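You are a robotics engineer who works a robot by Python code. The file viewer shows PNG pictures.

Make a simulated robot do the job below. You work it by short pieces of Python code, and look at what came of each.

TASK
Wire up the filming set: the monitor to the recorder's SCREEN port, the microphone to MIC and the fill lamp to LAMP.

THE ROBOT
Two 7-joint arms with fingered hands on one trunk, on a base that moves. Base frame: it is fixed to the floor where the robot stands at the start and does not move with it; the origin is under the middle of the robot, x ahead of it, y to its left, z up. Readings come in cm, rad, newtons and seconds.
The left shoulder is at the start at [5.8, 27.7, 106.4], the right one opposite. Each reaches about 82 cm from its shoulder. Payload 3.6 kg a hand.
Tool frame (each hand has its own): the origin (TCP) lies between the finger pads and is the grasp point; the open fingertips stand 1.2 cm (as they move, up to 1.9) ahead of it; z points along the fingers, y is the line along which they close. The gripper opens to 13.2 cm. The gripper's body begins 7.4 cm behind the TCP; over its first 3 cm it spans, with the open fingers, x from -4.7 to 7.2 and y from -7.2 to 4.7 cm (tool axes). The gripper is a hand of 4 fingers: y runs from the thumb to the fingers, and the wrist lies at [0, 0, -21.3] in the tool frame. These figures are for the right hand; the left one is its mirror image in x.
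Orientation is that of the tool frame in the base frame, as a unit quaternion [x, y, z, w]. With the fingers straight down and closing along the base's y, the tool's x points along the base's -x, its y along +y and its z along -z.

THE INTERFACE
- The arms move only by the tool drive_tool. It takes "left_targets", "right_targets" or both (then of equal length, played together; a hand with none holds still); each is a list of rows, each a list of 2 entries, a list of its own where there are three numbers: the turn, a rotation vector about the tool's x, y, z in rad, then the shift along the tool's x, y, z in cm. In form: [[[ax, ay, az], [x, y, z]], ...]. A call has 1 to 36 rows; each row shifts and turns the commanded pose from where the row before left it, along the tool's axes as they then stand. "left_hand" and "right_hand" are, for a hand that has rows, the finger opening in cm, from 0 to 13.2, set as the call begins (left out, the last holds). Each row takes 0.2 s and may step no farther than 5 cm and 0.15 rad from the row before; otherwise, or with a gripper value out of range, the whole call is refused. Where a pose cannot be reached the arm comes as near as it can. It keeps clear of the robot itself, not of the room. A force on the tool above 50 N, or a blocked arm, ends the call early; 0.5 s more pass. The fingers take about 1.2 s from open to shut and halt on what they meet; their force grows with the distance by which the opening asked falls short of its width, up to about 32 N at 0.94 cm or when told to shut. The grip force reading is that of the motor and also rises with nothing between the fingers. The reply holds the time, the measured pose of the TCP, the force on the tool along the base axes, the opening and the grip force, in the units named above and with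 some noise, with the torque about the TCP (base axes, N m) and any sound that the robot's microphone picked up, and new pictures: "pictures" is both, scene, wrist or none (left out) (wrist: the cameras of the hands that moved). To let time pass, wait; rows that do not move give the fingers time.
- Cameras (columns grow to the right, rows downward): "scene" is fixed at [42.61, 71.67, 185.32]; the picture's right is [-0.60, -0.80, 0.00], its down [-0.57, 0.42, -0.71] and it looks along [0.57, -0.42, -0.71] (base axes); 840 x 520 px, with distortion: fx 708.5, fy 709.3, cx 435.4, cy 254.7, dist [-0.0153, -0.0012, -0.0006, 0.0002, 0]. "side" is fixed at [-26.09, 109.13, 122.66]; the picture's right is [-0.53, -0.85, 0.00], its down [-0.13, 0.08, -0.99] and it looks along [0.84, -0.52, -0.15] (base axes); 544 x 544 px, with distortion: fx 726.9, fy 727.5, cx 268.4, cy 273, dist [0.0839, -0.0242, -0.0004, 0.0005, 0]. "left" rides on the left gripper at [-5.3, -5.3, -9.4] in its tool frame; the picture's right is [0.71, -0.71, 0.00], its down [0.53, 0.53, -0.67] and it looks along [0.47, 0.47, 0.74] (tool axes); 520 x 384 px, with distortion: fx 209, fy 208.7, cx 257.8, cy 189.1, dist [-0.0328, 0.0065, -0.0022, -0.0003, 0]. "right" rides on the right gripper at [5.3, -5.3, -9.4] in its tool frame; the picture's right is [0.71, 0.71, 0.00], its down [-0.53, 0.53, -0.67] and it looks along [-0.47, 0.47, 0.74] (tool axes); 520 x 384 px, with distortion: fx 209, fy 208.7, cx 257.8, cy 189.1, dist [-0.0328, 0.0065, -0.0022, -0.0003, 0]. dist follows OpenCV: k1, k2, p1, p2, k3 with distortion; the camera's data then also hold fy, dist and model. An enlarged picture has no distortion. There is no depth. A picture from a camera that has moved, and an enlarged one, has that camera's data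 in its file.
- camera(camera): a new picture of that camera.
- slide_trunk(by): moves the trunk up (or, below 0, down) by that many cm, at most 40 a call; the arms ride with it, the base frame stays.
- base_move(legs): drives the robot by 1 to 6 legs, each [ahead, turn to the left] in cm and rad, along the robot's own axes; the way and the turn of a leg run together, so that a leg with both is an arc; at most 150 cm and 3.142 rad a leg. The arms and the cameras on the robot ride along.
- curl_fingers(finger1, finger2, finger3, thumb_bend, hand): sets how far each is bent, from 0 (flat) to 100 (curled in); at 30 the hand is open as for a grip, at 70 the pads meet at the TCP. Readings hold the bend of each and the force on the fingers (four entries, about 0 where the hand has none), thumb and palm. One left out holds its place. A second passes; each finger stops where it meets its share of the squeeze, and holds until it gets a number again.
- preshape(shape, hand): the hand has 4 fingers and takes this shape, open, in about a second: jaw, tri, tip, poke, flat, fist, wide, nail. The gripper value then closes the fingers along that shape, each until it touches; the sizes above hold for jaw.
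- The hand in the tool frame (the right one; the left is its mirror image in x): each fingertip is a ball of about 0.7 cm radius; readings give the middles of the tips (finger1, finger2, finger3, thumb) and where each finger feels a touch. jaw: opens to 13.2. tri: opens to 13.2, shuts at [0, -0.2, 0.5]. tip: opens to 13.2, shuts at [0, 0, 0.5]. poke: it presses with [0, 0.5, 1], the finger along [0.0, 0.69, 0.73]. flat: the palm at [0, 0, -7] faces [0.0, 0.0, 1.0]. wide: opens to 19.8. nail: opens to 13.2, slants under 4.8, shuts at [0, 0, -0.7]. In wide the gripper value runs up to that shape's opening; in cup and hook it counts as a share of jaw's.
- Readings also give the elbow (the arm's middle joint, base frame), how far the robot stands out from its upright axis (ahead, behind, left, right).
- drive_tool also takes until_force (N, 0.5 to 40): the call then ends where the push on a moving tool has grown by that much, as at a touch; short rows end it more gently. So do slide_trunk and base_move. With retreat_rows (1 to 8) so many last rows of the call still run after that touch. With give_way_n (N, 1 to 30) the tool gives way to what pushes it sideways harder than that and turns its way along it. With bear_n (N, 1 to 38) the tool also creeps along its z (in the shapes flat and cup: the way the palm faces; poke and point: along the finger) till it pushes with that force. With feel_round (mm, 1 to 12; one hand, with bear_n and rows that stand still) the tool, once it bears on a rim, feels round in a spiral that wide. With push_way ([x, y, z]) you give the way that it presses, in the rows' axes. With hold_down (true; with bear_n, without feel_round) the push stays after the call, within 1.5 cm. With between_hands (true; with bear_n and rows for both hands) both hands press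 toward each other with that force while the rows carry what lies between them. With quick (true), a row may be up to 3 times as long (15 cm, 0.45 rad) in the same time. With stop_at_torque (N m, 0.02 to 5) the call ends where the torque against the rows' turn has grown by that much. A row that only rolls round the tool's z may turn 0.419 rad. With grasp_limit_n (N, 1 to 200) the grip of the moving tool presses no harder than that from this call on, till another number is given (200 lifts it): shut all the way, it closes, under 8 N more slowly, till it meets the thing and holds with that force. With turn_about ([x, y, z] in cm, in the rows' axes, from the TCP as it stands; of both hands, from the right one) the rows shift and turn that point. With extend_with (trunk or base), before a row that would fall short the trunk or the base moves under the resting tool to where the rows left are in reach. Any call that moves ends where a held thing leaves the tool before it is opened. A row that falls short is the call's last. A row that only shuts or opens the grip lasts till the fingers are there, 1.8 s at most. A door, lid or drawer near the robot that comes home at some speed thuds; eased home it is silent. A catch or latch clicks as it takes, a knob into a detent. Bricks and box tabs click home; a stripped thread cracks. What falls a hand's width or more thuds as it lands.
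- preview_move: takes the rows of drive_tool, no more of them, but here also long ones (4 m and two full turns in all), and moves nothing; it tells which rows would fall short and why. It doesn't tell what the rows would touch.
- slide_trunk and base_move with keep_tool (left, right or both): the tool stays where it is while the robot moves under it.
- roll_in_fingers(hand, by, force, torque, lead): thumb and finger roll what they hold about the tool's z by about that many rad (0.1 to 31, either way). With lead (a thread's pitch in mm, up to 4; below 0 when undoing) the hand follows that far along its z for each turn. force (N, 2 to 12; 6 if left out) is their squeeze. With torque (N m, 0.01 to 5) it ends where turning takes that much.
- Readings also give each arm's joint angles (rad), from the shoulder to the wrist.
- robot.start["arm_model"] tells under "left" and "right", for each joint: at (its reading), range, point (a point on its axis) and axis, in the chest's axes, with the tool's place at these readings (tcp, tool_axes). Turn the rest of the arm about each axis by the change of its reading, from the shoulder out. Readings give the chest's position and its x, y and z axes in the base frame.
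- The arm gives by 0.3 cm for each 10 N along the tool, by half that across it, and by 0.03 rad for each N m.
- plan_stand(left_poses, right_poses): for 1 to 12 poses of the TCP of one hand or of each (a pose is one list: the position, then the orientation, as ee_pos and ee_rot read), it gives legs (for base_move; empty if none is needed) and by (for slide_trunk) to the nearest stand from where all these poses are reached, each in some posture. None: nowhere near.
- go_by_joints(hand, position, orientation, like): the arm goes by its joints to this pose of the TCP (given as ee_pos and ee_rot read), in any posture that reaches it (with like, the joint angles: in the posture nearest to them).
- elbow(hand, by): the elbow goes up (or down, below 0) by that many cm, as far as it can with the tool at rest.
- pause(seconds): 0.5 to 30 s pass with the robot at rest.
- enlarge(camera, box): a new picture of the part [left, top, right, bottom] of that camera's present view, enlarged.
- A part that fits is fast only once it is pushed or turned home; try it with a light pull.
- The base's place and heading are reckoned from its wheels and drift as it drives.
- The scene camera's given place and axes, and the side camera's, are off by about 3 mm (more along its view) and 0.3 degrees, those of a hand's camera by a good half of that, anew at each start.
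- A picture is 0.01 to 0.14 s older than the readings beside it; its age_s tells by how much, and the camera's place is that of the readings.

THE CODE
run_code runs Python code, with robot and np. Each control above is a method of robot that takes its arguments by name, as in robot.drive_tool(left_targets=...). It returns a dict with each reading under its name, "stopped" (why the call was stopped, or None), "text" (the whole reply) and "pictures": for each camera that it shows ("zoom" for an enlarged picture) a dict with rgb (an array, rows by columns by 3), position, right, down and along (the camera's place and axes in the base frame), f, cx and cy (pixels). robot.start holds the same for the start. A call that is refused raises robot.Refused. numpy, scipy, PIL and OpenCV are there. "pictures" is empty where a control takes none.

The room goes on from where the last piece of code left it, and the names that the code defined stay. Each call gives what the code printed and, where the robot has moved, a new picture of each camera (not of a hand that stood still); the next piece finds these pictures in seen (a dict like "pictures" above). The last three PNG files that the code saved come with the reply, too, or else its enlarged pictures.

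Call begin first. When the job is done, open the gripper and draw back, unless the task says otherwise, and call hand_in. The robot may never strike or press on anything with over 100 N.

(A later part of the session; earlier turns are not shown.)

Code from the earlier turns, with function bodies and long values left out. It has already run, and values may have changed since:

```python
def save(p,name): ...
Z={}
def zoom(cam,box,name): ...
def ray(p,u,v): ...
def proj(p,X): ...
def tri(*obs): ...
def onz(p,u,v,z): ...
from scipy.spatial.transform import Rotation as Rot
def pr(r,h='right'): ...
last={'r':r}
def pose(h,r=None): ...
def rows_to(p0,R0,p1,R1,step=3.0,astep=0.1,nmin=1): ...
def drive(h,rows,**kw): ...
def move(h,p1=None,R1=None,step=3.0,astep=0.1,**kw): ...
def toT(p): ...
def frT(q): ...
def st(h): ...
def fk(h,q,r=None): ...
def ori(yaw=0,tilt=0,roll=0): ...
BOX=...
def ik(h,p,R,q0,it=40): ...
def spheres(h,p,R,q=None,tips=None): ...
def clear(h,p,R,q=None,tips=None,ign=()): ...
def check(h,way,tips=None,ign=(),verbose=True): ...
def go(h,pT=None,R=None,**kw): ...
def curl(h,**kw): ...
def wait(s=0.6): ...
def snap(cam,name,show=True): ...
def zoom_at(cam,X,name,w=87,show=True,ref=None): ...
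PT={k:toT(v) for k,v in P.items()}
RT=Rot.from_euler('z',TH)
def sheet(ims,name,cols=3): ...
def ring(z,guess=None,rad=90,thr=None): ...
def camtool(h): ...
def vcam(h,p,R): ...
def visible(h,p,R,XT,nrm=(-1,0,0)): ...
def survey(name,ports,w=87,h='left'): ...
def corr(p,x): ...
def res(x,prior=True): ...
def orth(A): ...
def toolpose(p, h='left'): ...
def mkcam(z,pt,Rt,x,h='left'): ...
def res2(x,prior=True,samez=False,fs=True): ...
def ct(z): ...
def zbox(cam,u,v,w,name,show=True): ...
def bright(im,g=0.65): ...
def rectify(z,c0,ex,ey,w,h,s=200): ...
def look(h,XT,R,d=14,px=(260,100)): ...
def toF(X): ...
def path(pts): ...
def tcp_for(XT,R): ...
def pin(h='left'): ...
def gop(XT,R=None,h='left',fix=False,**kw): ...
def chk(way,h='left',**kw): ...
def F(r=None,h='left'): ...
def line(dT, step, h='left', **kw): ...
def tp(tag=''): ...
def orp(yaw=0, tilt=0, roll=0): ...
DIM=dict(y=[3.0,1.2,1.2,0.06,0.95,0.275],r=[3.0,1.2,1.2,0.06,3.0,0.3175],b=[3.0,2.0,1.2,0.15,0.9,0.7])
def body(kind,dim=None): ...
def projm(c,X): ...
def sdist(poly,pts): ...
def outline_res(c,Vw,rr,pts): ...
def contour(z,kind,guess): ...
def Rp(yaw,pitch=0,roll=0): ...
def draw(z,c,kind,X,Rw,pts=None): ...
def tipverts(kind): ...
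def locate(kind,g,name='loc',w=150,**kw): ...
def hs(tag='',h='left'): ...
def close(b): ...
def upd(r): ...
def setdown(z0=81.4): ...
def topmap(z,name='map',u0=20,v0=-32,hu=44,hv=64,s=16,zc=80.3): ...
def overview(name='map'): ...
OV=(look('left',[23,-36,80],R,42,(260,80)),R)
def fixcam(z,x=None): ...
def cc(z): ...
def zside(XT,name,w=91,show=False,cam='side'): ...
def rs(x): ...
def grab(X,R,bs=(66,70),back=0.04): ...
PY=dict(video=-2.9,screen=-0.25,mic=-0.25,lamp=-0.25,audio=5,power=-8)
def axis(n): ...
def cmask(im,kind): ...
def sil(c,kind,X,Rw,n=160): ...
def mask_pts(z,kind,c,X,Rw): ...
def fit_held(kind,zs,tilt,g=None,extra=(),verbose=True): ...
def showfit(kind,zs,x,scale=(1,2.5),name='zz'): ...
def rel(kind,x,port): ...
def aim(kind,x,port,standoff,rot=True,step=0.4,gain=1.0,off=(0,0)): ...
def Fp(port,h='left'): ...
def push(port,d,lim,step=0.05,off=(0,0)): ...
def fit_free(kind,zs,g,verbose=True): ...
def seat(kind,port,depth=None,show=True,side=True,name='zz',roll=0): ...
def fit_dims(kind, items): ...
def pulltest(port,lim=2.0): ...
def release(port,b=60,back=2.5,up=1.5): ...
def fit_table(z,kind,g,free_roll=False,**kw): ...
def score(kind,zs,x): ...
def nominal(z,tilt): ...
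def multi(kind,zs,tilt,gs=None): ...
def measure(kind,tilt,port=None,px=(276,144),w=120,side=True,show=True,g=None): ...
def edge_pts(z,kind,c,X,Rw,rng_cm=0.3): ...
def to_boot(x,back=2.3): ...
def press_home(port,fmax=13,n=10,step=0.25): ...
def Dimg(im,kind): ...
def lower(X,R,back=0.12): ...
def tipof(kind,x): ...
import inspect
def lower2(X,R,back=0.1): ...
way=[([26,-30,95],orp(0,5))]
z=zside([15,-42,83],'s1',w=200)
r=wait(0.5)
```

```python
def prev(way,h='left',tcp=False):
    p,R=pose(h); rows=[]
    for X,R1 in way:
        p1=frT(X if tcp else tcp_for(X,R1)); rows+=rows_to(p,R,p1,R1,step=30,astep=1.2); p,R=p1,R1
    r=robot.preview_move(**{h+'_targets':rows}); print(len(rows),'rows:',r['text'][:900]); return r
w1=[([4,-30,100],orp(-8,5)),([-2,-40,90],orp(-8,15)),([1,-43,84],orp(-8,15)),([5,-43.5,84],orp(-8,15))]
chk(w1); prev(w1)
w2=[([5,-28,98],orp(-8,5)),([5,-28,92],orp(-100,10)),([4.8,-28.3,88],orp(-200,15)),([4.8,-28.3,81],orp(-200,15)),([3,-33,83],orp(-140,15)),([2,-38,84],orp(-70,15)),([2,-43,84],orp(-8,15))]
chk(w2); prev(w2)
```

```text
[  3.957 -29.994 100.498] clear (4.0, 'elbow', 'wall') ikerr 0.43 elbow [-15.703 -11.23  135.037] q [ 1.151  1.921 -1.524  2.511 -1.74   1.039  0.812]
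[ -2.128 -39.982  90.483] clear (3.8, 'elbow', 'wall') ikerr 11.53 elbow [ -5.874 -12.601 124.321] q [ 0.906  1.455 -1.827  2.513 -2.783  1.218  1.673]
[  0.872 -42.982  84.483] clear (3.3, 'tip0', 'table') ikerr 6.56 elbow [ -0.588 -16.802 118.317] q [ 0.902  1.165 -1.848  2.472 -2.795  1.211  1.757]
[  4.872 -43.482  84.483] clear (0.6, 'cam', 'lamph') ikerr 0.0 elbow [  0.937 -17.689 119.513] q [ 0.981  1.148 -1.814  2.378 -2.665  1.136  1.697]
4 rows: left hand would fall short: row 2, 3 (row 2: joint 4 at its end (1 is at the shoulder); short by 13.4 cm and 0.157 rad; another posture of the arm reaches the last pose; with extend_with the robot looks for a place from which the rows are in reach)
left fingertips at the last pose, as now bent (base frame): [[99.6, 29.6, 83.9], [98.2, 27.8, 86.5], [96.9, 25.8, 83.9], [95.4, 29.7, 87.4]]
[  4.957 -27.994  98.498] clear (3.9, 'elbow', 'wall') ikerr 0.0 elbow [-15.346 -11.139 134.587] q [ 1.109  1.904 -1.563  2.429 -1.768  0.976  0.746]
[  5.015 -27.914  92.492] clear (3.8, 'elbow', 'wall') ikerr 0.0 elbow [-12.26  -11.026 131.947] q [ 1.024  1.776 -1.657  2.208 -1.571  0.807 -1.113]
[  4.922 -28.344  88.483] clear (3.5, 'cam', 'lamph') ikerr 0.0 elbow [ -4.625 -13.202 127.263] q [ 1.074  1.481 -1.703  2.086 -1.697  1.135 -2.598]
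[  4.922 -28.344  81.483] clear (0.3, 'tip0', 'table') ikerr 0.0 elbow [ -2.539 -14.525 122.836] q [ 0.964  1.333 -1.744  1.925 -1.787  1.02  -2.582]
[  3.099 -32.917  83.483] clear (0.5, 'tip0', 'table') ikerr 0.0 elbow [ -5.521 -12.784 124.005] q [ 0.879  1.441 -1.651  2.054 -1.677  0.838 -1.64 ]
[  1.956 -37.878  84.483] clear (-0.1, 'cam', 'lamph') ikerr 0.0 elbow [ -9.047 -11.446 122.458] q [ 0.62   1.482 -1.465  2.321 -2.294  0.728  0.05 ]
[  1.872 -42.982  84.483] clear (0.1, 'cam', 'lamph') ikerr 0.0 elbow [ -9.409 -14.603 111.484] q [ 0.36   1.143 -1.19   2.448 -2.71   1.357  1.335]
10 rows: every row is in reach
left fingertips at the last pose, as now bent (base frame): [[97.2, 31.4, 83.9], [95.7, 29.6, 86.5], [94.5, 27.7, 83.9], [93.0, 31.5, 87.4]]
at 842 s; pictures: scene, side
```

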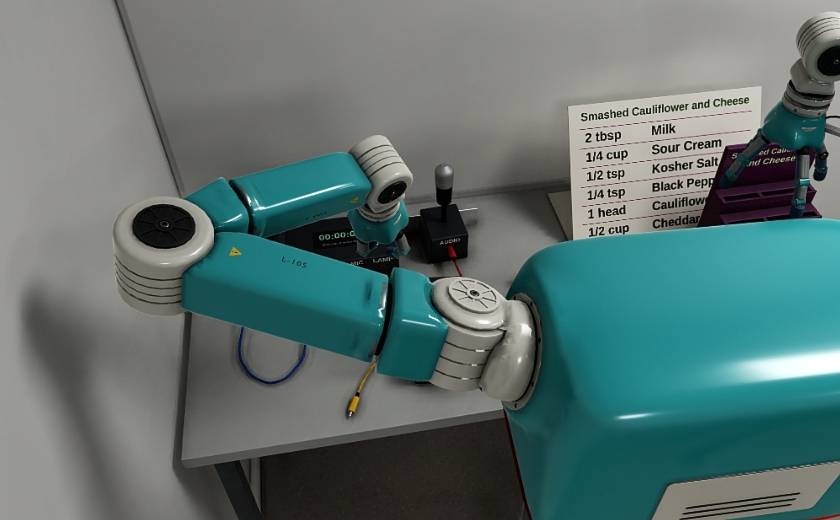

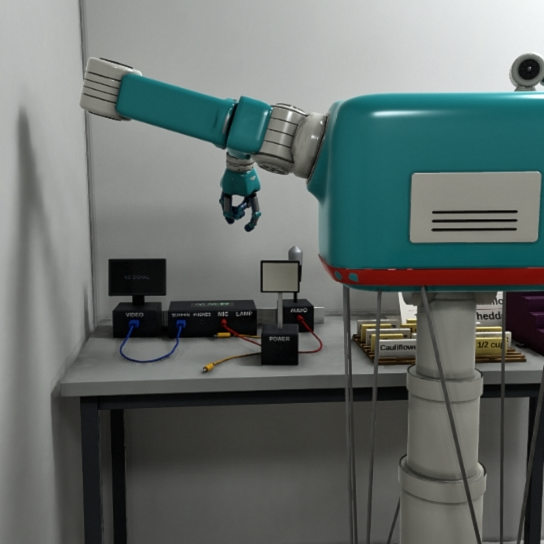

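```python
r=upd(robot.slide_trunk(by=12)); st('left'); st('right'); print(r['trunk travel left (down, up)'], toT(r['chest position']), r['chest axes'])
w1=[([6,-31,100],orp(-8,5)),([-2,-40,90],orp(-8,20)),([1,-43,84],orp(-8,22)),([5,-43.5,84],orp(-8,22))]
chk(w1); prev(w1)
```

```text
left T [ 13.809 -35.709 122.2  ] elbow [ -9.935 -11.475 143.74 ] F [-0.12  -0.852 -0.3  ] q [ 0.92   1.684 -0.782  2.449 -1.723  1.328  0.356]
right T [  7.077 -94.479 131.48 ] elbow [  -3.37  -120.561  146.34 ] F [-0.358  0.039  0.4  ] q [ 1.525  1.265 -0.962  2.208 -1.15   1.747  2.911]
[-64.6, 3.0] [-24.333 -68.644 136.84 ] [[0.8584, -0.5129, -0.001], [0.5129, 0.8584, 0.0], [0.0009, -0.0005, 1.0]]
[  5.957 -30.994 100.498] clear (3.4, 'elbow', 'wall') ikerr 0.0 elbow [-11.346 -10.559 135.546] q [ 0.457  1.541 -1.058  2.287 -2.087  1.059  0.917]
[ -2.169 -39.976  90.47 ] clear (3.4, 'elbow', 'wall') ikerr 5.71 elbow [-24.111 -15.369 118.576] q [-0.249  0.996 -0.805  2.338 -2.862  1.187  1.001]
[  0.815 -42.974  84.464] clear (3.3, 'tip0', 'table') ikerr 8.5 elbow [-25.737 -21.332 112.674] q [-0.263  0.718 -0.736  2.085 -2.862  1.112  0.818]
[  4.815 -43.474  84.464] clear (1.1, 'kn3', 'lampb') ikerr 7.09 elbow [-18.43  -19.703 113.698] q [-0.021  0.807 -0.913  2.011 -2.862  1.107  0.998]
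4 rows: left hand would fall short: row 2, 3, 4 (row 2: joint 5 at its end (1 is at the shoulder); short by 2.7 cm and 0.052 rad; another posture of the arm reaches the last pose; with extend_with the robot looks for a place from which the rows are in reach)
left fingertips at the last pose, as now bent (base frame): [[99.7, 29.4, 84.0], [98.0, 27.8, 86.6], [97.1, 25.7, 84.0], [95.3, 29.8, 87.1]]
at 844 s; pictures: scene, right, left, side
```

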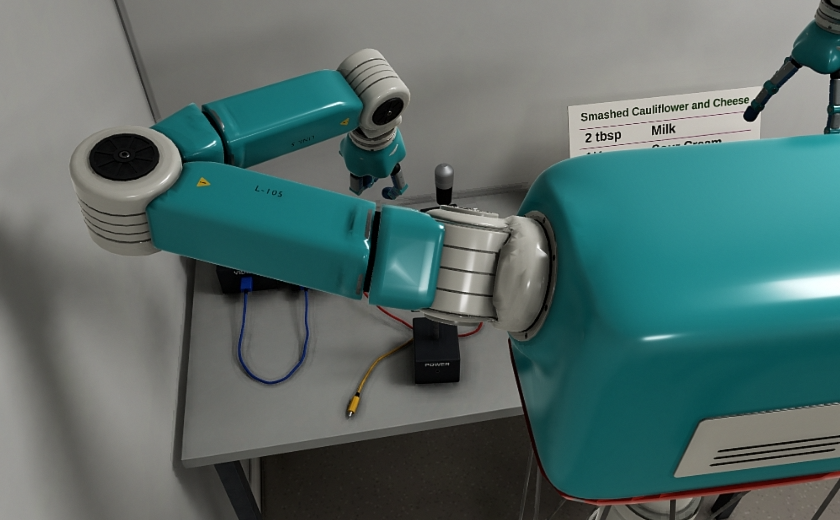

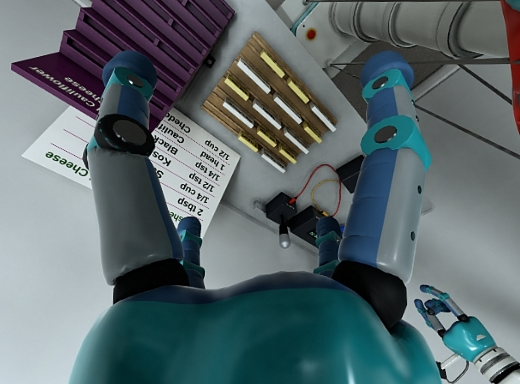

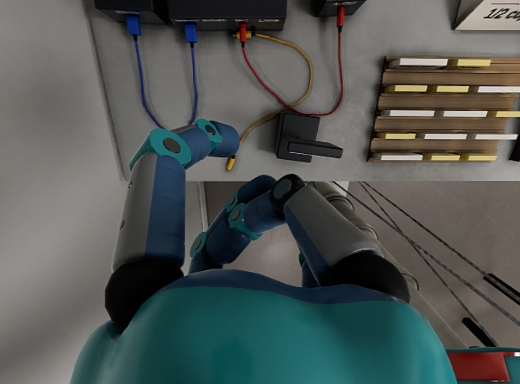

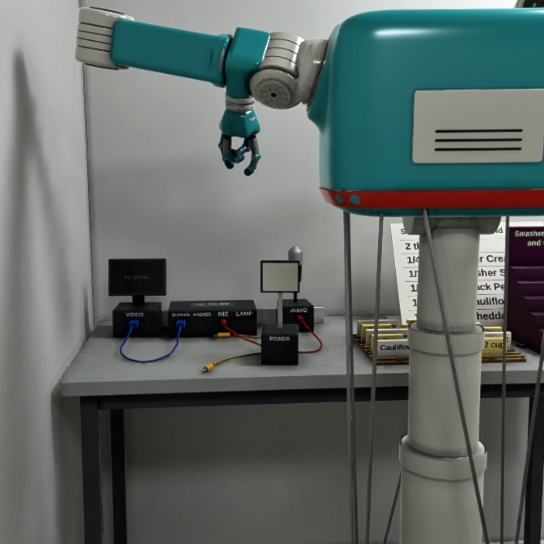

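```python
AM=robot.start['arm_model']['left']
AM=robot.start['arm_model']
def family(h,X,R,n=60,tcp=False,seed=0,show=10):
    rng=np.random.default_rng(seed); lim=np.array(AM[h]['range']); p=frT(X if tcp else tcp_for(X,R)); qn=np.array(last['r'][h+'_joint angles']); out=[]
    for k in range(n):
        q0=np.clip(qn+rng.normal(0,0.9,7),lim[:,0],lim[:,1]); q,e=ik(h,p,R,q0,60)
        if e<0.1:
            m=np.min(np.minimum(q-lim[:,0],lim[:,1]-q)); el=toT(fk(h,q)[2][3]); c=[x for x in clear(h,p,R,q) if x[1] in('elbow','fore','upper')][0]; out.append((el[2],m,q,el,c))
    out.sort(key=lambda t:(t[2][5]>0,t[3][0]))
    for o in out[::max(1,len(out)//show)]: print('  marg',round(o[1],2),'q',np.round(o[2],2),'elbow',np.round(o[3],0),o[4])
    return out
for X,t in [([1,-43,84],20),([5,-43.5,84],20),([1,-43,84],12)]:
    print(X,t); family('left',X,orp(-8,t))
```

```text
[1, -43, 84] 20
  marg 0.0 q [-0.55 -0.02 -0.13  2.05  0.01 -1.17  3.  ] elbow [-35. -42. 109.] (18.0, 'fore', 'lamph')
  marg 0.43 q [ 0.47  0.99 -1.64  2.08  0.05 -1.08 -1.49] elbow [ -7. -18. 120.] (10.5, 'elbow', 'wall')
  marg 0.43 q [ 0.65  0.96 -1.86  2.08  0.03 -1.07 -1.31] elbow [ -3. -19. 122.] (11.9, 'elbow', 'wall')
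  marg 0.19 q [ 1.05  0.74 -2.37  2.07 -0.01 -1.07 -0.79] elbow [  6. -27. 126.] (11.0, 'fore', 'lamph')
[5, -43.5, 84] 20
  marg 0.0 q [-0.43 -0.04 -0.1   1.97 -0.01 -1.23  3.  ] elbow [-31. -42. 107.] (14.0, 'fore', 'lamph')
  marg 0.5 q [ 0.57  0.97 -1.64  2.01  0.16 -1.03 -1.52] elbow [ -4. -19. 121.] (9.7, 'fore', 'lamph')
  marg 0.51 q [ 0.87  0.9  -2.02  2.    0.12 -0.99 -1.18] elbow [  2. -22. 124.] (8.8, 'fore', 'lamph')
  marg 0.17 q [ 1.15  0.7  -2.39  1.99  0.07 -0.95 -0.76] elbow [  8. -29. 128.] (8.0, 'fore', 'lamph')
[1, -43, 84] 12
  marg 0.46 q [ 0.13  0.91 -1.11  2.06  0.3  -1.18 -2.01] elbow [-15. -18. 116.] (10.7, 'elbow', 'wall')
  marg 0.11 q [ 1.19  0.67 -2.46  2.04  0.16 -0.89 -0.75] elbow [  9. -30. 128.] (9.0, 'fore', 'lamph')
  marg 0.0 q [-0.04  0.81 -0.89  2.05 -2.86  1.23  0.92] elbow [-19. -20. 114.] (12.3, 'elbow', 'wall')
  marg 0.01 q [ 0.03  0.86 -0.99  2.05 -2.85  1.21  1.02] elbow [-17. -19. 115.] (11.4, 'elbow', 'wall')
  marg 0.02 q [ 0.08  0.89 -1.05  2.06 -2.85  1.19  1.07] elbow [-16. -18. 116.] (11.0, 'elbow', 'wall')
  marg 0.02 q [ 0.14  0.92 -1.12  2.06 -2.84  1.17  1.14] elbow [-14. -18. 116.] (10.7, 'elbow', 'wall')
  marg 0.02 q [ 0.16  0.93 -1.15  2.06 -2.84  1.17  1.16] elbow [-14. -18. 117.] (10.6, 'elbow', 'wall')
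  marg 0.03 q [ 0.2   0.94 -1.2   2.06 -2.84  1.16  1.2 ] elbow [-13. -18. 117.] (10.4, 'elbow', 'wall')
  marg 0.03 q [ 0.28  0.96 -1.3   2.06 -2.83  1.13  1.29] elbow [-11. -17. 118.] (10.3, 'elbow', 'wall')
  marg 0.03 q [ 0.44  0.99 -1.5   2.06 -2.84  1.09  1.44] elbow [ -7. -18. 120.] (10.5, 'elbow', 'wall')
  marg 0.02 q [ 0.57  0.98 -1.66  2.06 -2.84  1.05  1.57] elbow [ -5. -18. 121.] (10.9, 'fore', 'lamph')
  marg 0.01 q [ 0.66  0.97 -1.77  2.06 -2.85  1.03  1.65] elbow [ -3. -19. 122.] (10.6, 'fore', 'lamph')
  marg 0.0 q [ 0.76  0.95 -1.89  2.06 -2.86  1.    1.76] elbow [ -1. -20. 123.] (10.3, 'fore', 'lamph')
at 844 s; pictures: none, as the robot has not moved
```

```python
for X in ([0.5,-43,84],[5,-43.5,84]):
  for t in (15,22):
    for ro in (0,-8,-15,-22):
        R=orp(-8,t,ro); p=frT(tcp_for(X,R)); q0=np.array([0.5,1.0,-1.55,2.06,-2.6,1.1,1.3])
        lim0=AM['left']['range'][4]; q,e=ik('left',p,R,q0,80)
        cl=clear('left',p,R,q,tips=[[-1.1,0,0.6],last['r']['left_fingertips'][1],[1.1,0,0.6],last['r']['left_fingertips'][3]],ign=('table',))
        print(X,t,ro,'e',round(e,2),'q',np.round(q,2),'wrist',np.round(toT(p+R.apply([0,0,-21.3])),0),cl[:2])
```

```text
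[0.5, -43, 84] 15 0 e 2.7 q [ 0.32  0.98 -1.41  2.08 -2.86  1.11  1.4 ] wrist [ -5. -42. 105.] [(4.3, 'kn3', 'lampb'), (4.7, 'cam', 'lamph')]
[0.5, -43, 84] 15 -8 e 0.33 q [ 0.23  1.04 -1.3   2.07 -2.86  0.9   1.32] wrist [ -5. -39. 105.] [(4.2, 'kn3', 'lampb'), (5.2, 'px3', 'lampb')]
[0.5, -43, 84] 15 -15 e 0.02 q [ 0.33  1.11 -1.43  2.03 -2.86  0.68  1.42] wrist [ -4. -37. 104.] [(4.1, 'kn3', 'lampb'), (5.1, 'px3', 'lampb')]
[0.5, -43, 84] 15 -22 e 0.01 q [ 0.31  1.15 -1.42  1.98 -2.78  0.48  1.36] wrist [ -4. -34. 104.] [(4.0, 'kn3', 'lampb'), (4.8, 'px3', 'lampb')]
[0.5, -43, 84] 22 0 e 9.76 q [ 0.1   0.95 -1.22  2.11 -2.86  1.11  1.32] wrist [ -8. -42. 104.] [(4.9, 'kn3', 'lampb'), (5.8, 'tip0', 'lampb')]
[0.5, -43, 84] 22 -8 e 2.35 q [-0.34  0.72 -0.62  2.06 -2.86  0.95  0.69] wrist [ -7. -39. 104.] [(4.8, 'kn3', 'lampb'), (5.8, 'tip0', 'lampb')]
[0.5, -43, 84] 22 -15 e 0.04 q [-0.17  0.95 -0.86  2.03 -2.86  0.73  0.98] wrist [ -7. -37. 104.] [(4.7, 'kn3', 'lampb'), (5.8, 'px3', 'lampb')]
[0.5, -43, 84] 22 -22 e 0.02 q [-0.02  1.08 -1.07  1.99 -2.86  0.51  1.19] wrist [ -7. -34. 103.] [(4.5, 'kn3', 'lampb'), (5.6, 'px3', 'lampb')]
[5, -43.5, 84] 15 0 e 0.01 q [ 0.48  0.96 -1.47  1.99 -2.82  1.05  1.41] wrist [ -1. -43. 105.] [(0.6, 'cam', 'lamph'), (0.7, 'kn3', 'lampb')]
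[5, -43.5, 84] 15 -8 e 0.0 q [ 0.45  1.03 -1.44  1.98 -2.77  0.85  1.38] wrist [ -0. -40. 105.] [(0.7, 'kn3', 'lampb'), (1.3, 'tip0', 'lampb')]
[5, -43.5, 84] 15 -15 e 0.0 q [ 0.43  1.08 -1.42  1.95 -2.7   0.66  1.33] wrist [  0. -37. 104.] [(0.5, 'kn3', 'lampb'), (1.3, 'tip0', 'lampb')]
[5, -43.5, 84] 15 -22 e 0.02 q [ 0.43  1.11 -1.44  1.9  -2.6   0.46  1.26] wrist [  1. -35. 104.] [(0.4, 'kn3', 'lampb'), (1.3, 'tip0', 'lampb')]
[5, -43.5, 84] 22 0 e 5.68 q [ 0.26  0.94 -1.28  2.02 -2.86  1.07  1.34] wrist [ -3. -42. 104.] [(1.1, 'kn3', 'lampb'), (1.3, 'tip0', 'lampb')]
[5, -43.5, 84] 22 -8 e 1.24 q [ 0.01  0.9  -0.95  1.99 -2.86  0.91  1.05] wrist [ -3. -40. 104.] [(1.0, 'kn3', 'lampb'), (1.3, 'tip0', 'lampb')]
[5, -43.5, 84] 22 -15 e 0.02 q [ 0.15  1.03 -1.15  1.96 -2.86  0.69  1.24] wrist [ -2. -37. 104.] [(0.9, 'kn3', 'lampb'), (1.3, 'tip0', 'lampb')]
[5, -43.5, 84] 22 -22 e 0.02 q [ 0.25  1.09 -1.29  1.92 -2.86  0.47  1.38] wrist [ -2. -35. 103.] [(0.7, 'kn3', 'lampb'), (1.3, 'tip0', 'lampb')]
at 844 s; pictures: none, as the robot has not moved
```

```python
import copy
r_real=last['r']; lim=np.array(AM['left']['range'])
try:
  for dz in (-12,-8,-4,0):
    rr=dict(r_real); rr['chest position']=list(np.array(r_real['chest position'])+[0,0,dz]); last['r']=rr
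    for X in ([1.5,-43,84],[4.6,-43.4,84]):
      for t,ro in ((18,-15),(18,-25),(12,-15),(12,-25)):
        R=orp(-8,t,ro); p=frT(tcp_for(X,R)); out=[]
        for q0 in ([0.2,1.1,-1.2,2.2,-2.6,0.8,1.1],[0.6,1.2,-1.55,2.2,-2.6,0.8,1.4],[1.0,1.1,-1.95,2.2,-2.6,0.8,1.7]):
            q,e=ik('left',p,R,np.array(q0),80); out.append('e%.1f q4 %.2f q5 %.2f q6 %.2f el%s'%(e,q[3],q[4],q[5],np.round(toT(fk('left',q)[2][3]),0)))
        print(dz,X[0],t,ro,' | '.join(out[:2]))
finally:
    last['r']=r_real
```

```text
-12 1.5 18 -15 e0.0 q4 2.42 q5 -2.67 q6 0.91 el[-14. -12. 115.] | e0.0 q4 2.43 q5 -2.80 q6 0.83 el[ -9. -12. 118.]
-12 1.5 18 -25 e0.0 q4 2.35 q5 -2.54 q6 0.61 el[-15. -11. 117.] | e0.0 q4 2.36 q5 -2.76 q6 0.52 el[-11. -11. 120.]
-12 1.5 12 -15 e0.0 q4 2.39 q5 -2.47 q6 0.94 el[-12. -12. 115.] | e0.0 q4 2.40 q5 -2.58 q6 0.81 el[ -7. -13. 119.]
-12 1.5 12 -25 e0.0 q4 2.32 q5 -2.31 q6 0.63 el[-13. -11. 118.] | e0.0 q4 2.32 q5 -2.48 q6 0.51 el[ -9. -12. 121.]
-12 4.6 18 -15 e0.0 q4 2.35 q5 -2.57 q6 0.92 el[-12. -12. 114.] | e0.0 q4 2.36 q5 -2.69 q6 0.81 el[ -7. -13. 118.]
-12 4.6 18 -25 e0.0 q4 2.28 q5 -2.42 q6 0.62 el[-13. -11. 116.] | e0.0 q4 2.29 q5 -2.62 q6 0.51 el[ -9. -12. 120.]
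-12 4.6 12 -15 e0.0 q4 2.31 q5 -2.38 q6 0.94 el[-10. -13. 115.] | e0.0 q4 2.32 q5 -2.47 q6 0.79 el[ -6. -13. 119.]
-12 4.6 12 -25 e0.0 q4 2.25 q5 -2.20 q6 0.65 el[-11. -12. 117.] | e0.0 q4 2.25 q5 -2.34 q6 0.50 el[ -7. -12. 121.]
-8 1.5 18 -15 e0.0 q4 2.30 q5 -2.73 q6 0.86 el[-15. -13. 116.] | e0.0 q4 2.30 q5 -2.86 q6 0.79 el[-10. -13. 119.]
-8 1.5 18 -25 e0.0 q4 2.23 q5 -2.58 q6 0.56 el[-15. -12. 118.] | e0.0 q4 2.23 q5 -2.82 q6 0.48 el[-11. -12. 121.]
-8 1.5 12 -15 e0.0 q4 2.27 q5 -2.54 q6 0.89 el[-13. -13. 117.] | e0.0 q4 2.28 q5 -2.65 q6 0.77 el[ -7. -13. 120.]
-8 1.5 12 -25 e0.0 q4 2.20 q5 -2.36 q6 0.59 el[-13. -12. 119.] | e0.0 q4 2.20 q5 -2.55 q6 0.47 el[ -8. -12. 122.]
-8 4.6 18 -15 e0.0 q4 2.23 q5 -2.63 q6 0.86 el[-13. -13. 116.] | e0.0 q4 2.24 q5 -2.76 q6 0.76 el[ -7. -14. 120.]
-8 4.6 18 -25 e0.0 q4 2.16 q5 -2.47 q6 0.57 el[-13. -12. 118.] | e0.0 q4 2.17 q5 -2.69 q6 0.47 el[ -9. -13. 121.]
-8 4.6 12 -15 e0.0 q4 2.20 q5 -2.44 q6 0.89 el[-11. -14. 117.] | e0.0 q4 2.21 q5 -2.54 q6 0.75 el[ -6. -14. 121.]
-8 4.6 12 -25 e0.0 q4 2.13 q5 -2.25 q6 0.60 el[-11. -13. 119.] | e0.0 q4 2.13 q5 -2.41 q6 0.45 el[ -6. -13. 122.]
-4 1.5 18 -15 e0.0 q4 2.16 q5 -2.78 q6 0.79 el[-15. -14. 118.] | e0.0 q4 2.17 q5 -2.86 q6 0.75 el[-12. -14. 120.]
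-4 1.5 18 -25 e0.0 q4 2.09 q5 -2.61 q6 0.51 el[-15. -13. 120.] | e0.0 q4 2.09 q5 -2.86 q6 0.44 el[-11. -13. 122.]
-4 1.5 12 -15 e0.0 q4 2.14 q5 -2.59 q6 0.82 el[-13. -14. 118.] | e0.0 q4 2.15 q5 -2.71 q6 0.71 el[ -7. -14. 122.]
-4 1.5 12 -25 e0.0 q4 2.07 q5 -2.38 q6 0.54 el[-13. -13. 120.] | e0.0 q4 2.07 q5 -2.60 q6 0.42 el[ -8. -13. 123.]
-4 4.6 18 -15 e0.0 q4 2.10 q5 -2.68 q6 0.79 el[-13. -14. 117.] | e0.0 q4 2.11 q5 -2.82 q6 0.70 el[ -8. -15. 121.]
-4 4.6 18 -25 e0.0 q4 2.03 q5 -2.50 q6 0.51 el[-13. -13. 119.] | e0.0 q4 2.04 q5 -2.74 q6 0.42 el[ -9. -14. 122.]
-4 4.6 12 -15 e0.0 q4 2.08 q5 -2.49 q6 0.82 el[-11. -15. 118.] | e0.0 q4 2.08 q5 -2.60 q6 0.69 el[ -6. -15. 122.]
-4 4.6 12 -25 e0.0 q4 2.00 q5 -2.27 q6 0.54 el[-11. -14. 120.] | e0.0 q4 2.00 q5 -2.46 q6 0.40 el[ -6. -14. 123.]
0 1.5 18 -15 e0.0 q4 2.02 q5 -2.81 q6 0.72 el[-16. -15. 120.] | e0.0 q4 2.02 q5 -2.86 q6 0.69 el[-14. -15. 120.]
0 1.5 18 -25 e0.0 q4 1.94 q5 -2.63 q6 0.44 el[-15. -14. 121.] | e0.0 q4 1.95 q5 -2.86 q6 0.38 el[-12. -14. 123.]
0 1.5 12 -15 e0.0 q4 2.00 q5 -2.62 q6 0.75 el[-13. -15. 120.] | e0.0 q4 2.01 q5 -2.75 q6 0.65 el[ -8. -15. 123.]
0 1.5 12 -25 e0.0 q4 1.92 q5 -2.39 q6 0.47 el[-12. -14. 122.] | e0.0 q4 1.93 q5 -2.64 q6 0.36 el[ -8. -15. 124.]
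0 4.6 18 -15 e0.0 q4 1.96 q5 -2.72 q6 0.72 el[-13. -16. 119.] | e0.0 q4 1.97 q5 -2.86 q6 0.64 el[ -8. -16. 122.]
0 4.6 18 -25 e0.0 q4 1.89 q5 -2.51 q6 0.44 el[-13. -15. 121.] | e0.0 q4 1.89 q5 -2.78 q6 0.36 el[ -9. -15. 123.]
0 4.6 12 -15 e0.0 q4 1.94 q5 -2.53 q6 0.75 el[-11. -16. 120.] | e0.0 q4 1.94 q5 -2.64 q6 0.63 el[ -6. -16. 123.]
0 4.6 12 -25 e0.0 q4 1.86 q5 -2.28 q6 0.47 el[-10. -15. 122.] | e0.0 q4 1.86 q5 -2.50 q6 0.34 el[ -6. -16. 125.]
at 844 s; pictures: none, as the robot has not moved
```

```python
r=upd(robot.slide_trunk(by=-11)); st('left'); st('right'); print(r['trunk travel left (down, up)'], toT(r['chest position']))
r=upd(robot.preshape(shape='poke',hand='right')); r=wait(0.5)
print(r['right_bend'],r['right_fingertips'],r['right_shape'])
p,R=pose('right'); print('right axes in T', RT.inv().apply(R.as_matrix().T))
z=zside(toT(p)+[0,0,5],'a',w=220,cam='scene'); save(z,'zz.png')
```

```text
left T [ 13.822 -35.691 111.26 ] elbow [ -9.223 -11.262 129.19 ] F [0.305 0.497 0.1  ] q [ 0.681  1.59  -0.464  2.438 -1.73   1.461  0.335]
right T [  7.072 -94.426 120.59 ] elbow [  -2.892 -120.504  134.65 ] F [ 0.646 -1.242 -0.1  ] q [ 1.484  1.241 -0.887  2.203 -1.155  1.794  2.932]
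[-53.6, 14.0] [-24.25  -68.781 125.61 ]
[77.0, 77.0, 76.0, 90.0] [[1.89, 0.02, -2.74], [-0.02, 1.88, -2.73], [-1.91, -0.01, -2.77], [-0.02, -0.03, 0.55]] poke
right axes in T [[-0.998  0.058  0.002]
 [ 0.058  0.998 -0.001]
 [-0.002 -0.    -1.   ]]
at 848 s; pictures: scene, right, left, side, zz.png
```

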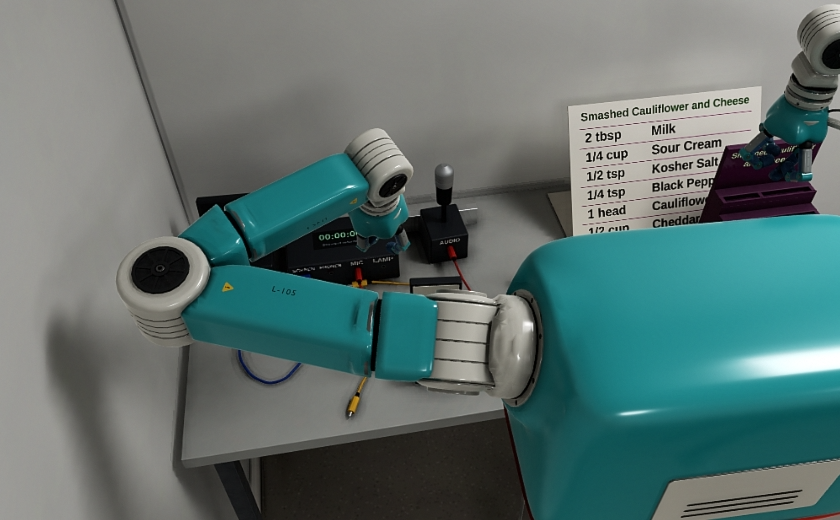

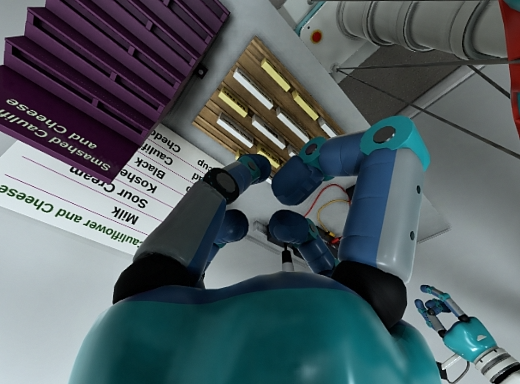

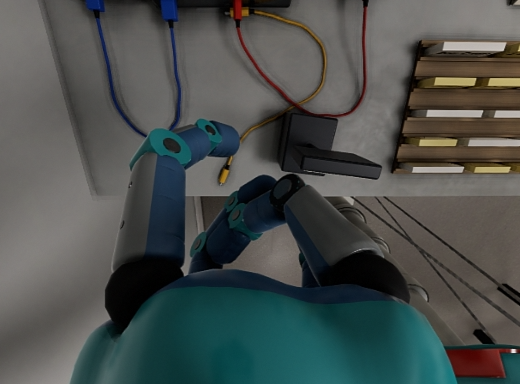

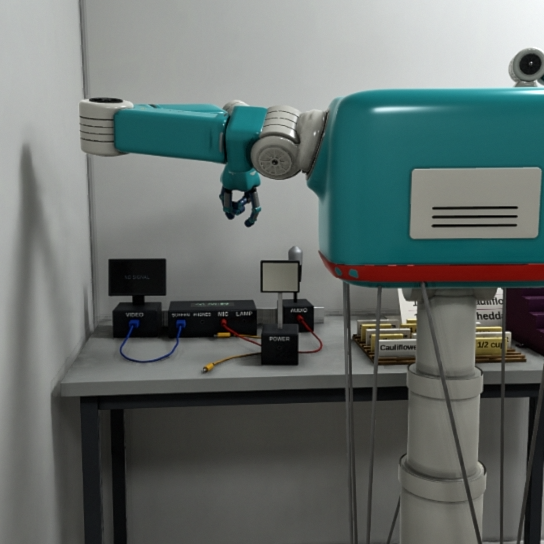

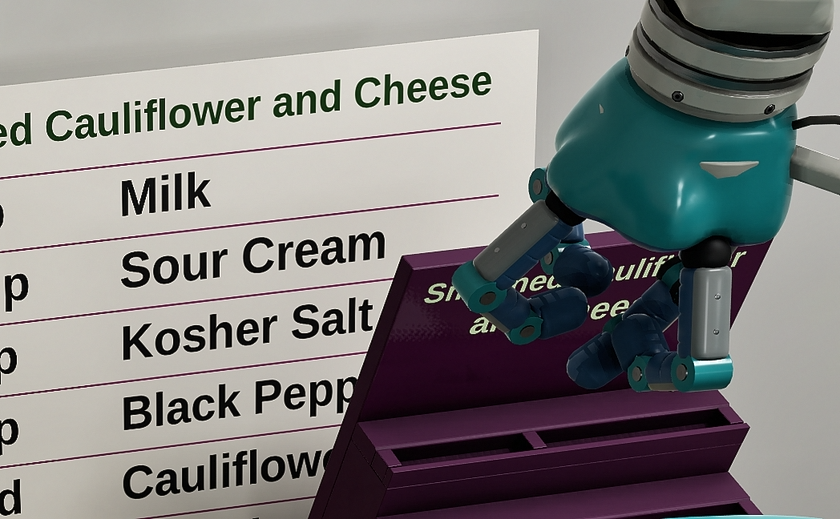

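```python
def orr(al,hd=0,spin=0):
    a=np.radians(al); M=np.array([[1,0,0],[0,-np.cos(a),-np.sin(a)],[0,np.sin(a),-np.cos(a)]]).T
    return RT*Rot.from_euler('z',hd,degrees=True)*Rot.from_matrix(M)*Rot.from_euler('z',spin,degrees=True)
TH=np.array([0,0,0.55])
def tr(X,R): return toT(frT(X)-R.apply(TH))
RTIPS=[[5.2,0,-2.3],[0,5.2,-2.3],[-5.2,0,-2.3],[0,0,0.55]]
BOX['board']=([6,-97,80],[32,-63.5,87])
for sp in (90,-90):
    wr=[([6,-88,120],orr(0,0,sp)),([8,-80,116],orr(10,0,0)),([14,-62,102],orr(45,0,0)),([16,-54,90],orr(56)),([16,-45.8,89],orr(56)),([16,-45.8,87.5],orr(56))]
    print(sp); check('right',[(tr(X,R),R) for X,R in wr],tips=RTIPS)
    prev([(tr(X,R),R) for X,R in wr],h='right',tcp=True)
p=snap('left','lampv',False); z=zoom_at('left',frT([12,-44,90]),'lampz',w=130,show=False,ref=p); save(z,'zz.png')
```

```text
90
[  6.   -88.   120.55] clear (14.6, 'tip3', 'rack') ikerr 0.01 elbow [   3.413 -114.722  131.01 ] q [ 1.441  0.934 -0.757  2.193 -1.208  1.92   1.576]
[  8.    -80.096 116.542] clear (8.9, 'elbow', 'rack') ikerr 0.0 elbow [   6.503 -109.314  123.938] q [ 1.291  0.668 -0.712  2.125 -1.451  1.874  0.051]
[ 14.    -62.389 102.389] clear (-3.4, 'elbow', 'rack') ikerr 0.0 elbow [   2.724 -102.596  108.629] q [ 0.893  0.33  -0.866  1.781 -1.923  1.193 -0.336]
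[ 16.    -54.456  90.308] clear (-3.1, 'elbow', 'rack') ikerr 0.0 elbow [ -1.133 -95.392 103.514] q [ 0.745  0.068 -0.941  1.263 -1.848  0.829 -0.828]
[ 16.    -46.256  89.308] clear (0.2, 'px3', 'lamph') ikerr 0.0 elbow [ -0.965 -86.861 105.997] q [ 0.853 -0.194 -0.935  0.891 -1.816  0.742 -0.941]
[ 16.    -46.256  87.808] clear (-0.0, 'tip3', 'lampb') ikerr 0.0 elbow [ -1.395 -86.194 105.892] q [ 0.844 -0.219 -0.925  0.821 -1.784  0.727 -1.02 ]
8 rows: every row is in reach
right fingertips at the last pose, as now bent (base frame): [[107.4, 17.1, 89.3], [105.2, 17.0, 87.7], [104.0, 18.8, 89.3], [106.9, 20.3, 87.5]]
-90
[  6.   -88.   120.55] clear (14.7, 'tip3', 'rack') ikerr 17.93 elbow [-15.316 -90.951 159.375] q [ 2.967  0.466 -2.566  2.223  0.195  0.811  3.002]
[  8.    -80.096 116.542] clear (17.5, 'tip2', 'rack') ikerr 46.78 elbow [-14.849 -80.058 155.118] q [ 2.967  0.089 -2.566  2.407  1.174  1.199  3.002]
[ 14.    -62.389 102.389] clear (12.5, 'tip3', 'lamph') ikerr 42.38 elbow [  3.781 -86.359 143.022] q [ 2.237  0.141 -2.497  1.776  1.57   0.559  3.002]
[ 16.    -54.456  90.308] clear (2.6, 'px1', 'board') ikerr 18.15 elbow [  7.137 -85.042 126.573] q [ 1.744 -0.068 -2.447  1.26   1.567  0.563  3.002]
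[ 16.    -46.256  89.308] clear (0.2, 'px3', 'lamph') ikerr 25.5 elbow [  3.12  -78.488 122.835] q [ 1.715 -0.348 -2.566  0.901  1.549  0.567  3.002]
[ 16.    -46.256  87.808] clear (-0.0, 'tip3', 'lampb') ikerr 25.43 elbow [  2.822 -78.585 121.219] q [ 1.655 -0.363 -2.566  0.844  1.526  0.556  3.002]
8 rows: right hand would fall short: row 1, 2, 3, 4, 5, 6, 7, 8 (row 1: joint 3, 7 at its end (1 is at the shoulder); short by 0.3 cm and 0.087 rad; another posture of the arm reaches the last pose; with extend_with the robot looks for a place from which the rows are in reach)
right fingertips at the last pose, as now bent (base frame): [[107.4, 17.1, 89.3], [105.2, 17.0, 87.7], [104.0, 18.8, 89.3], [106.9, 20.3, 87.5]]
at 848 s; pictures: scene, side, zz.png
```

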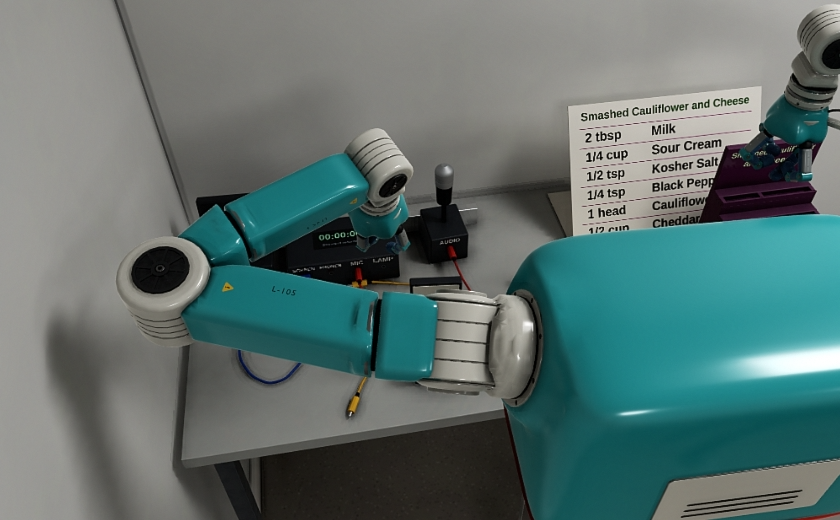

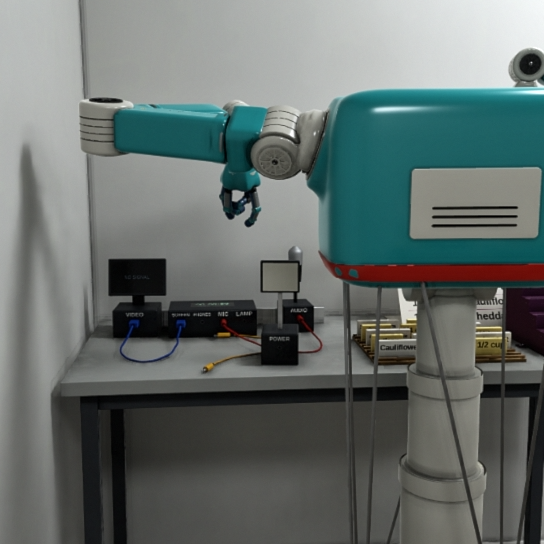

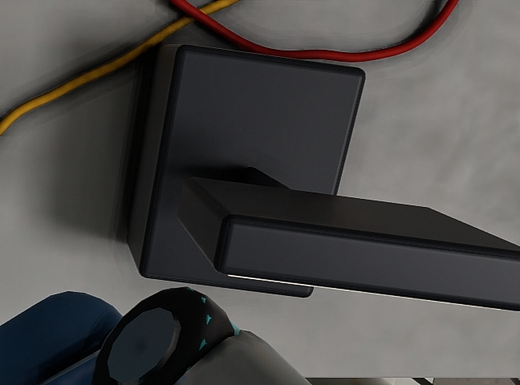

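```python
c=cc(Z['lampz'])
def onT(c,u,v,zT):
    o,d=ray(c,u,v); o=toT(o); d=RT.inv().apply(d); return o+d*(zT-o[2])/d[2]
for n,u,v,zz in [('RL',180,45,86.7),('RR',366,69,86.7),('FL',143,278,86.7),('FR',312,297,86.7),('hTRL',228,215,102),('hTFL',217,273,102),('hBRL',185,178,95),('hBRR',430,208,95)]:
    print(n,onT(c,u,v,zz))
wr=[([6,-88,120],orr(0,0,90)),([8,-78,119],orr(10,0,0)),([14,-56,114],orr(40)),([17,-52,106],orr(54)),([17,-52,89.5],orr(56)),([16.3,-45.9,89],orr(56))]
check('right',[(tr(X,R),R) for X,R in wr],tips=RTIPS)
r=prev([(tr(X,R),R) for X,R in wr],h='right',tcp=True)
```

```text
RL [ 17.341 -41.151  86.7  ]
RR [ 16.384 -48.854  86.7  ]
FL [  7.526 -39.997  86.7  ]
FR [  6.617 -47.671  86.7  ]
hTRL [ 13.297 -40.297 102.   ]
hTFL [ 11.798 -40.122 102.   ]
hBRL [ 13.188 -40.301  95.   ]
hBRR [ 12.167 -48.553  95.   ]
[  6.   -88.   120.55] clear (14.6, 'tip3', 'rack') ikerr 0.01 elbow [   3.413 -114.722  131.01 ] q [ 1.441  0.934 -0.757  2.193 -1.208  1.92   1.576]
[  8.    -78.096 119.542] clear (11.0, 'elbow', 'rack') ikerr 0.0 elbow [   7.644 -106.813  125.962] q [ 1.379  0.605 -0.692  2.056 -1.409  1.908  0.093]
[ 14.    -56.354 114.421] clear (5.0, 'elbow', 'rack') ikerr 0.0 elbow [  7.944 -95.398 118.168] q [ 1.262  0.187 -0.805  1.648 -1.822  1.362 -0.117]
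[ 17.    -52.445 106.323] clear (0.7, 'elbow', 'rack') ikerr 0.0 elbow [  4.662 -94.588 110.817] q [ 1.03   0.099 -0.852  1.47  -1.883  1.036 -0.415]
[ 17.    -52.456  89.808] clear (0.4, 'elbow', 'rack') ikerr 0.0 elbow [ -0.438 -93.034 104.485] q [ 0.794  0.001 -0.947  1.13  -1.8    0.799 -0.888]
[ 16.3   -46.356  89.308] clear (0.5, 'px3', 'lamph') ikerr 0.0 elbow [ -0.697 -86.877 106.272] q [ 0.867 -0.191 -0.945  0.877 -1.788  0.735 -0.953]
8 rows: every row is in reach
right fingertips at the last pose, as now bent (base frame): [[107.6, 16.8, 90.8], [105.4, 16.8, 89.2], [104.2, 18.6, 90.8], [107.1, 20.1, 89.0]]
at 848 s; pictures: scene, side
```

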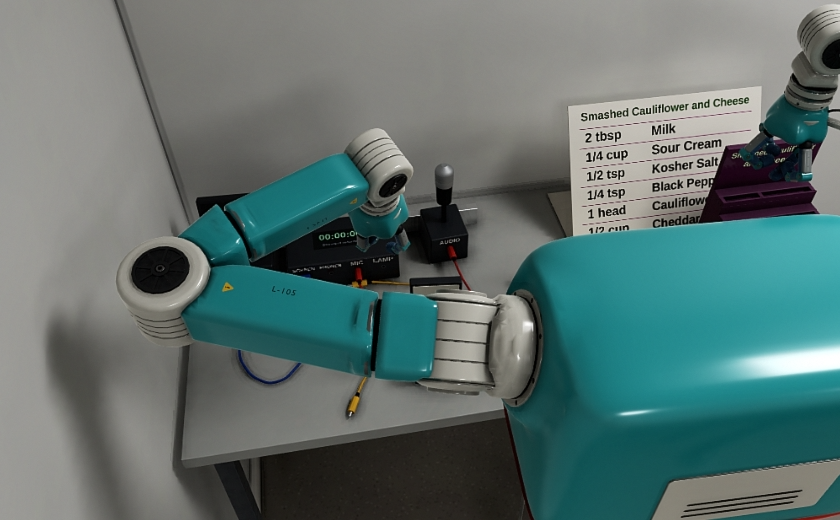

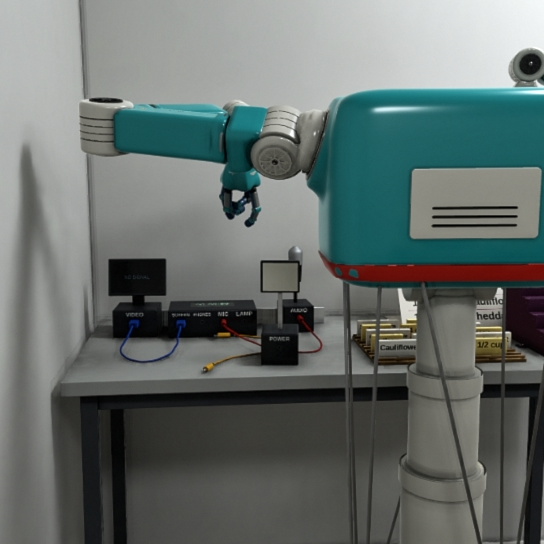

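```python
BOX['lamph']=([10.6,-48.7,94.8],[13.4,-40,102.2]); BOX['lampb']=([6.6,-48.9,80],[17.4,-40,86.8])
PY['power']=-6.8; PT['power']=np.array([7.07,-43.8,83.975])
def gor(X,R,**kw): return go('right',tr(X,R),R,**kw)
wr=[([6,-88,120],orr(0,0,90)),([8,-78,119],orr(10,0,0)),([14,-57,114],orr(40)),([16.5,-53,106],orr(54))]
for X,R in wr:
    r=gor(X,R,step=2.0,astep=0.1); st('right')
    if r['stopped']: break
st('left')
```

```text
right T [  6.067 -87.97  120.56 ] elbow [   1.682 -115.755  134.92 ] F [-0.1    0.625  0.7  ] q [ 1.555  1.026 -0.915  2.206 -1.171  1.785  1.525]
right T [  7.937 -78.158 119.45 ] elbow [   6.772 -109.182  130.7  ] F [-0.451  0.216  0.   ] q [ 1.503  0.74  -0.853  2.075 -1.318  1.723  0.054]
right T [ 14.112 -57.514 114.58 ] elbow [  9.199 -98.144 122.1  ] F [-0.632  0.347 -0.3  ] q [ 1.365  0.318 -0.944  1.689 -1.688  1.21  -0.079]
right T [ 16.519 -53.216 106.19 ] elbow [  6.421 -97.031 113.5  ] F [0.209 0.898 0.1  ] q [ 1.119  0.216 -1.004  1.534 -1.773  0.888 -0.346]
left T [ 13.961 -35.72  111.3  ] elbow [ -9.13 -11.18 129.36] F [-0.273  0.309 -0.3  ] q [ 0.682  1.59  -0.464  2.438 -1.73   1.461  0.335]
at 861 s; pictures: scene, right, side
```

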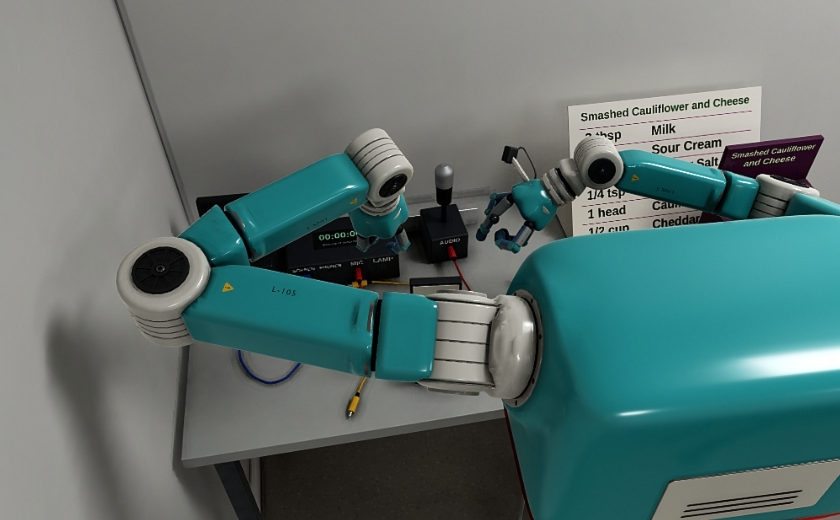

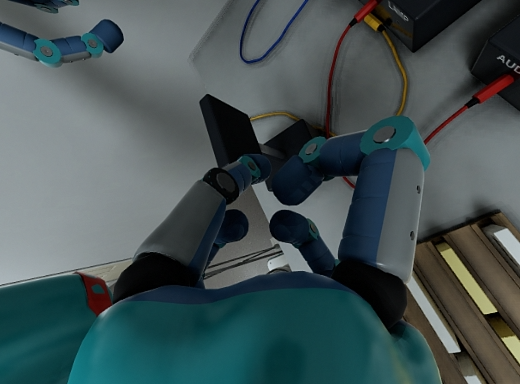

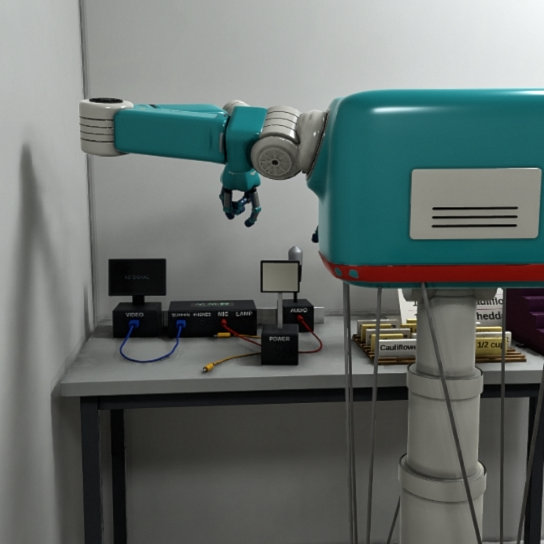

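```python
wr=[([16,-52,97],orr(56)),([15.6,-51.5,89.5],orr(56))]
check('right',[(tr(X,R),R) for X,R in wr],tips=RTIPS)
for X,R in wr:
    r=gor(X,R,step=0.5,astep=0.05,until_force=4.0); st('right')
    if r['stopped']: break
wait(0.5)
p=snap('left','lampv',False); z1=zoom_at('left',frT([14,-50,90]),'a',w=200,show=False,ref=p); z2=zside([14,-50,91],'b',w=120)
sheet([z1['rgb'],z2['rgb']],'zz')
```

```text
[ 16.    -52.456  97.308] clear (-1.3, 'elbow', 'rack') ikerr 0.0 elbow [  3.636 -96.267 108.754] q [ 0.968  0.153 -1.082  1.398 -1.78   0.753 -0.542]
[ 15.6   -51.956  89.808] clear (-0.5, 'elbow', 'rack') ikerr 0.0 elbow [  1.248 -94.4   105.815] q [ 0.867  0.071 -1.123  1.203 -1.717  0.669 -0.778]
right T [ 15.785 -52.606  97.37 ] elbow [  3.603 -96.187 108.85 ] F [-0.429 -1.125  0.4  ] q [ 0.972  0.155 -1.087  1.405 -1.78   0.754 -0.531]
right T [ 15.733 -51.901  89.76 ] elbow [  1.523 -94.53  106.01 ] F [-0.717  0.078 -0.3  ] q [ 0.876  0.068 -1.131  1.197 -1.714  0.665 -0.775]
at 869 s; pictures: scene, right, side, zz.png
```

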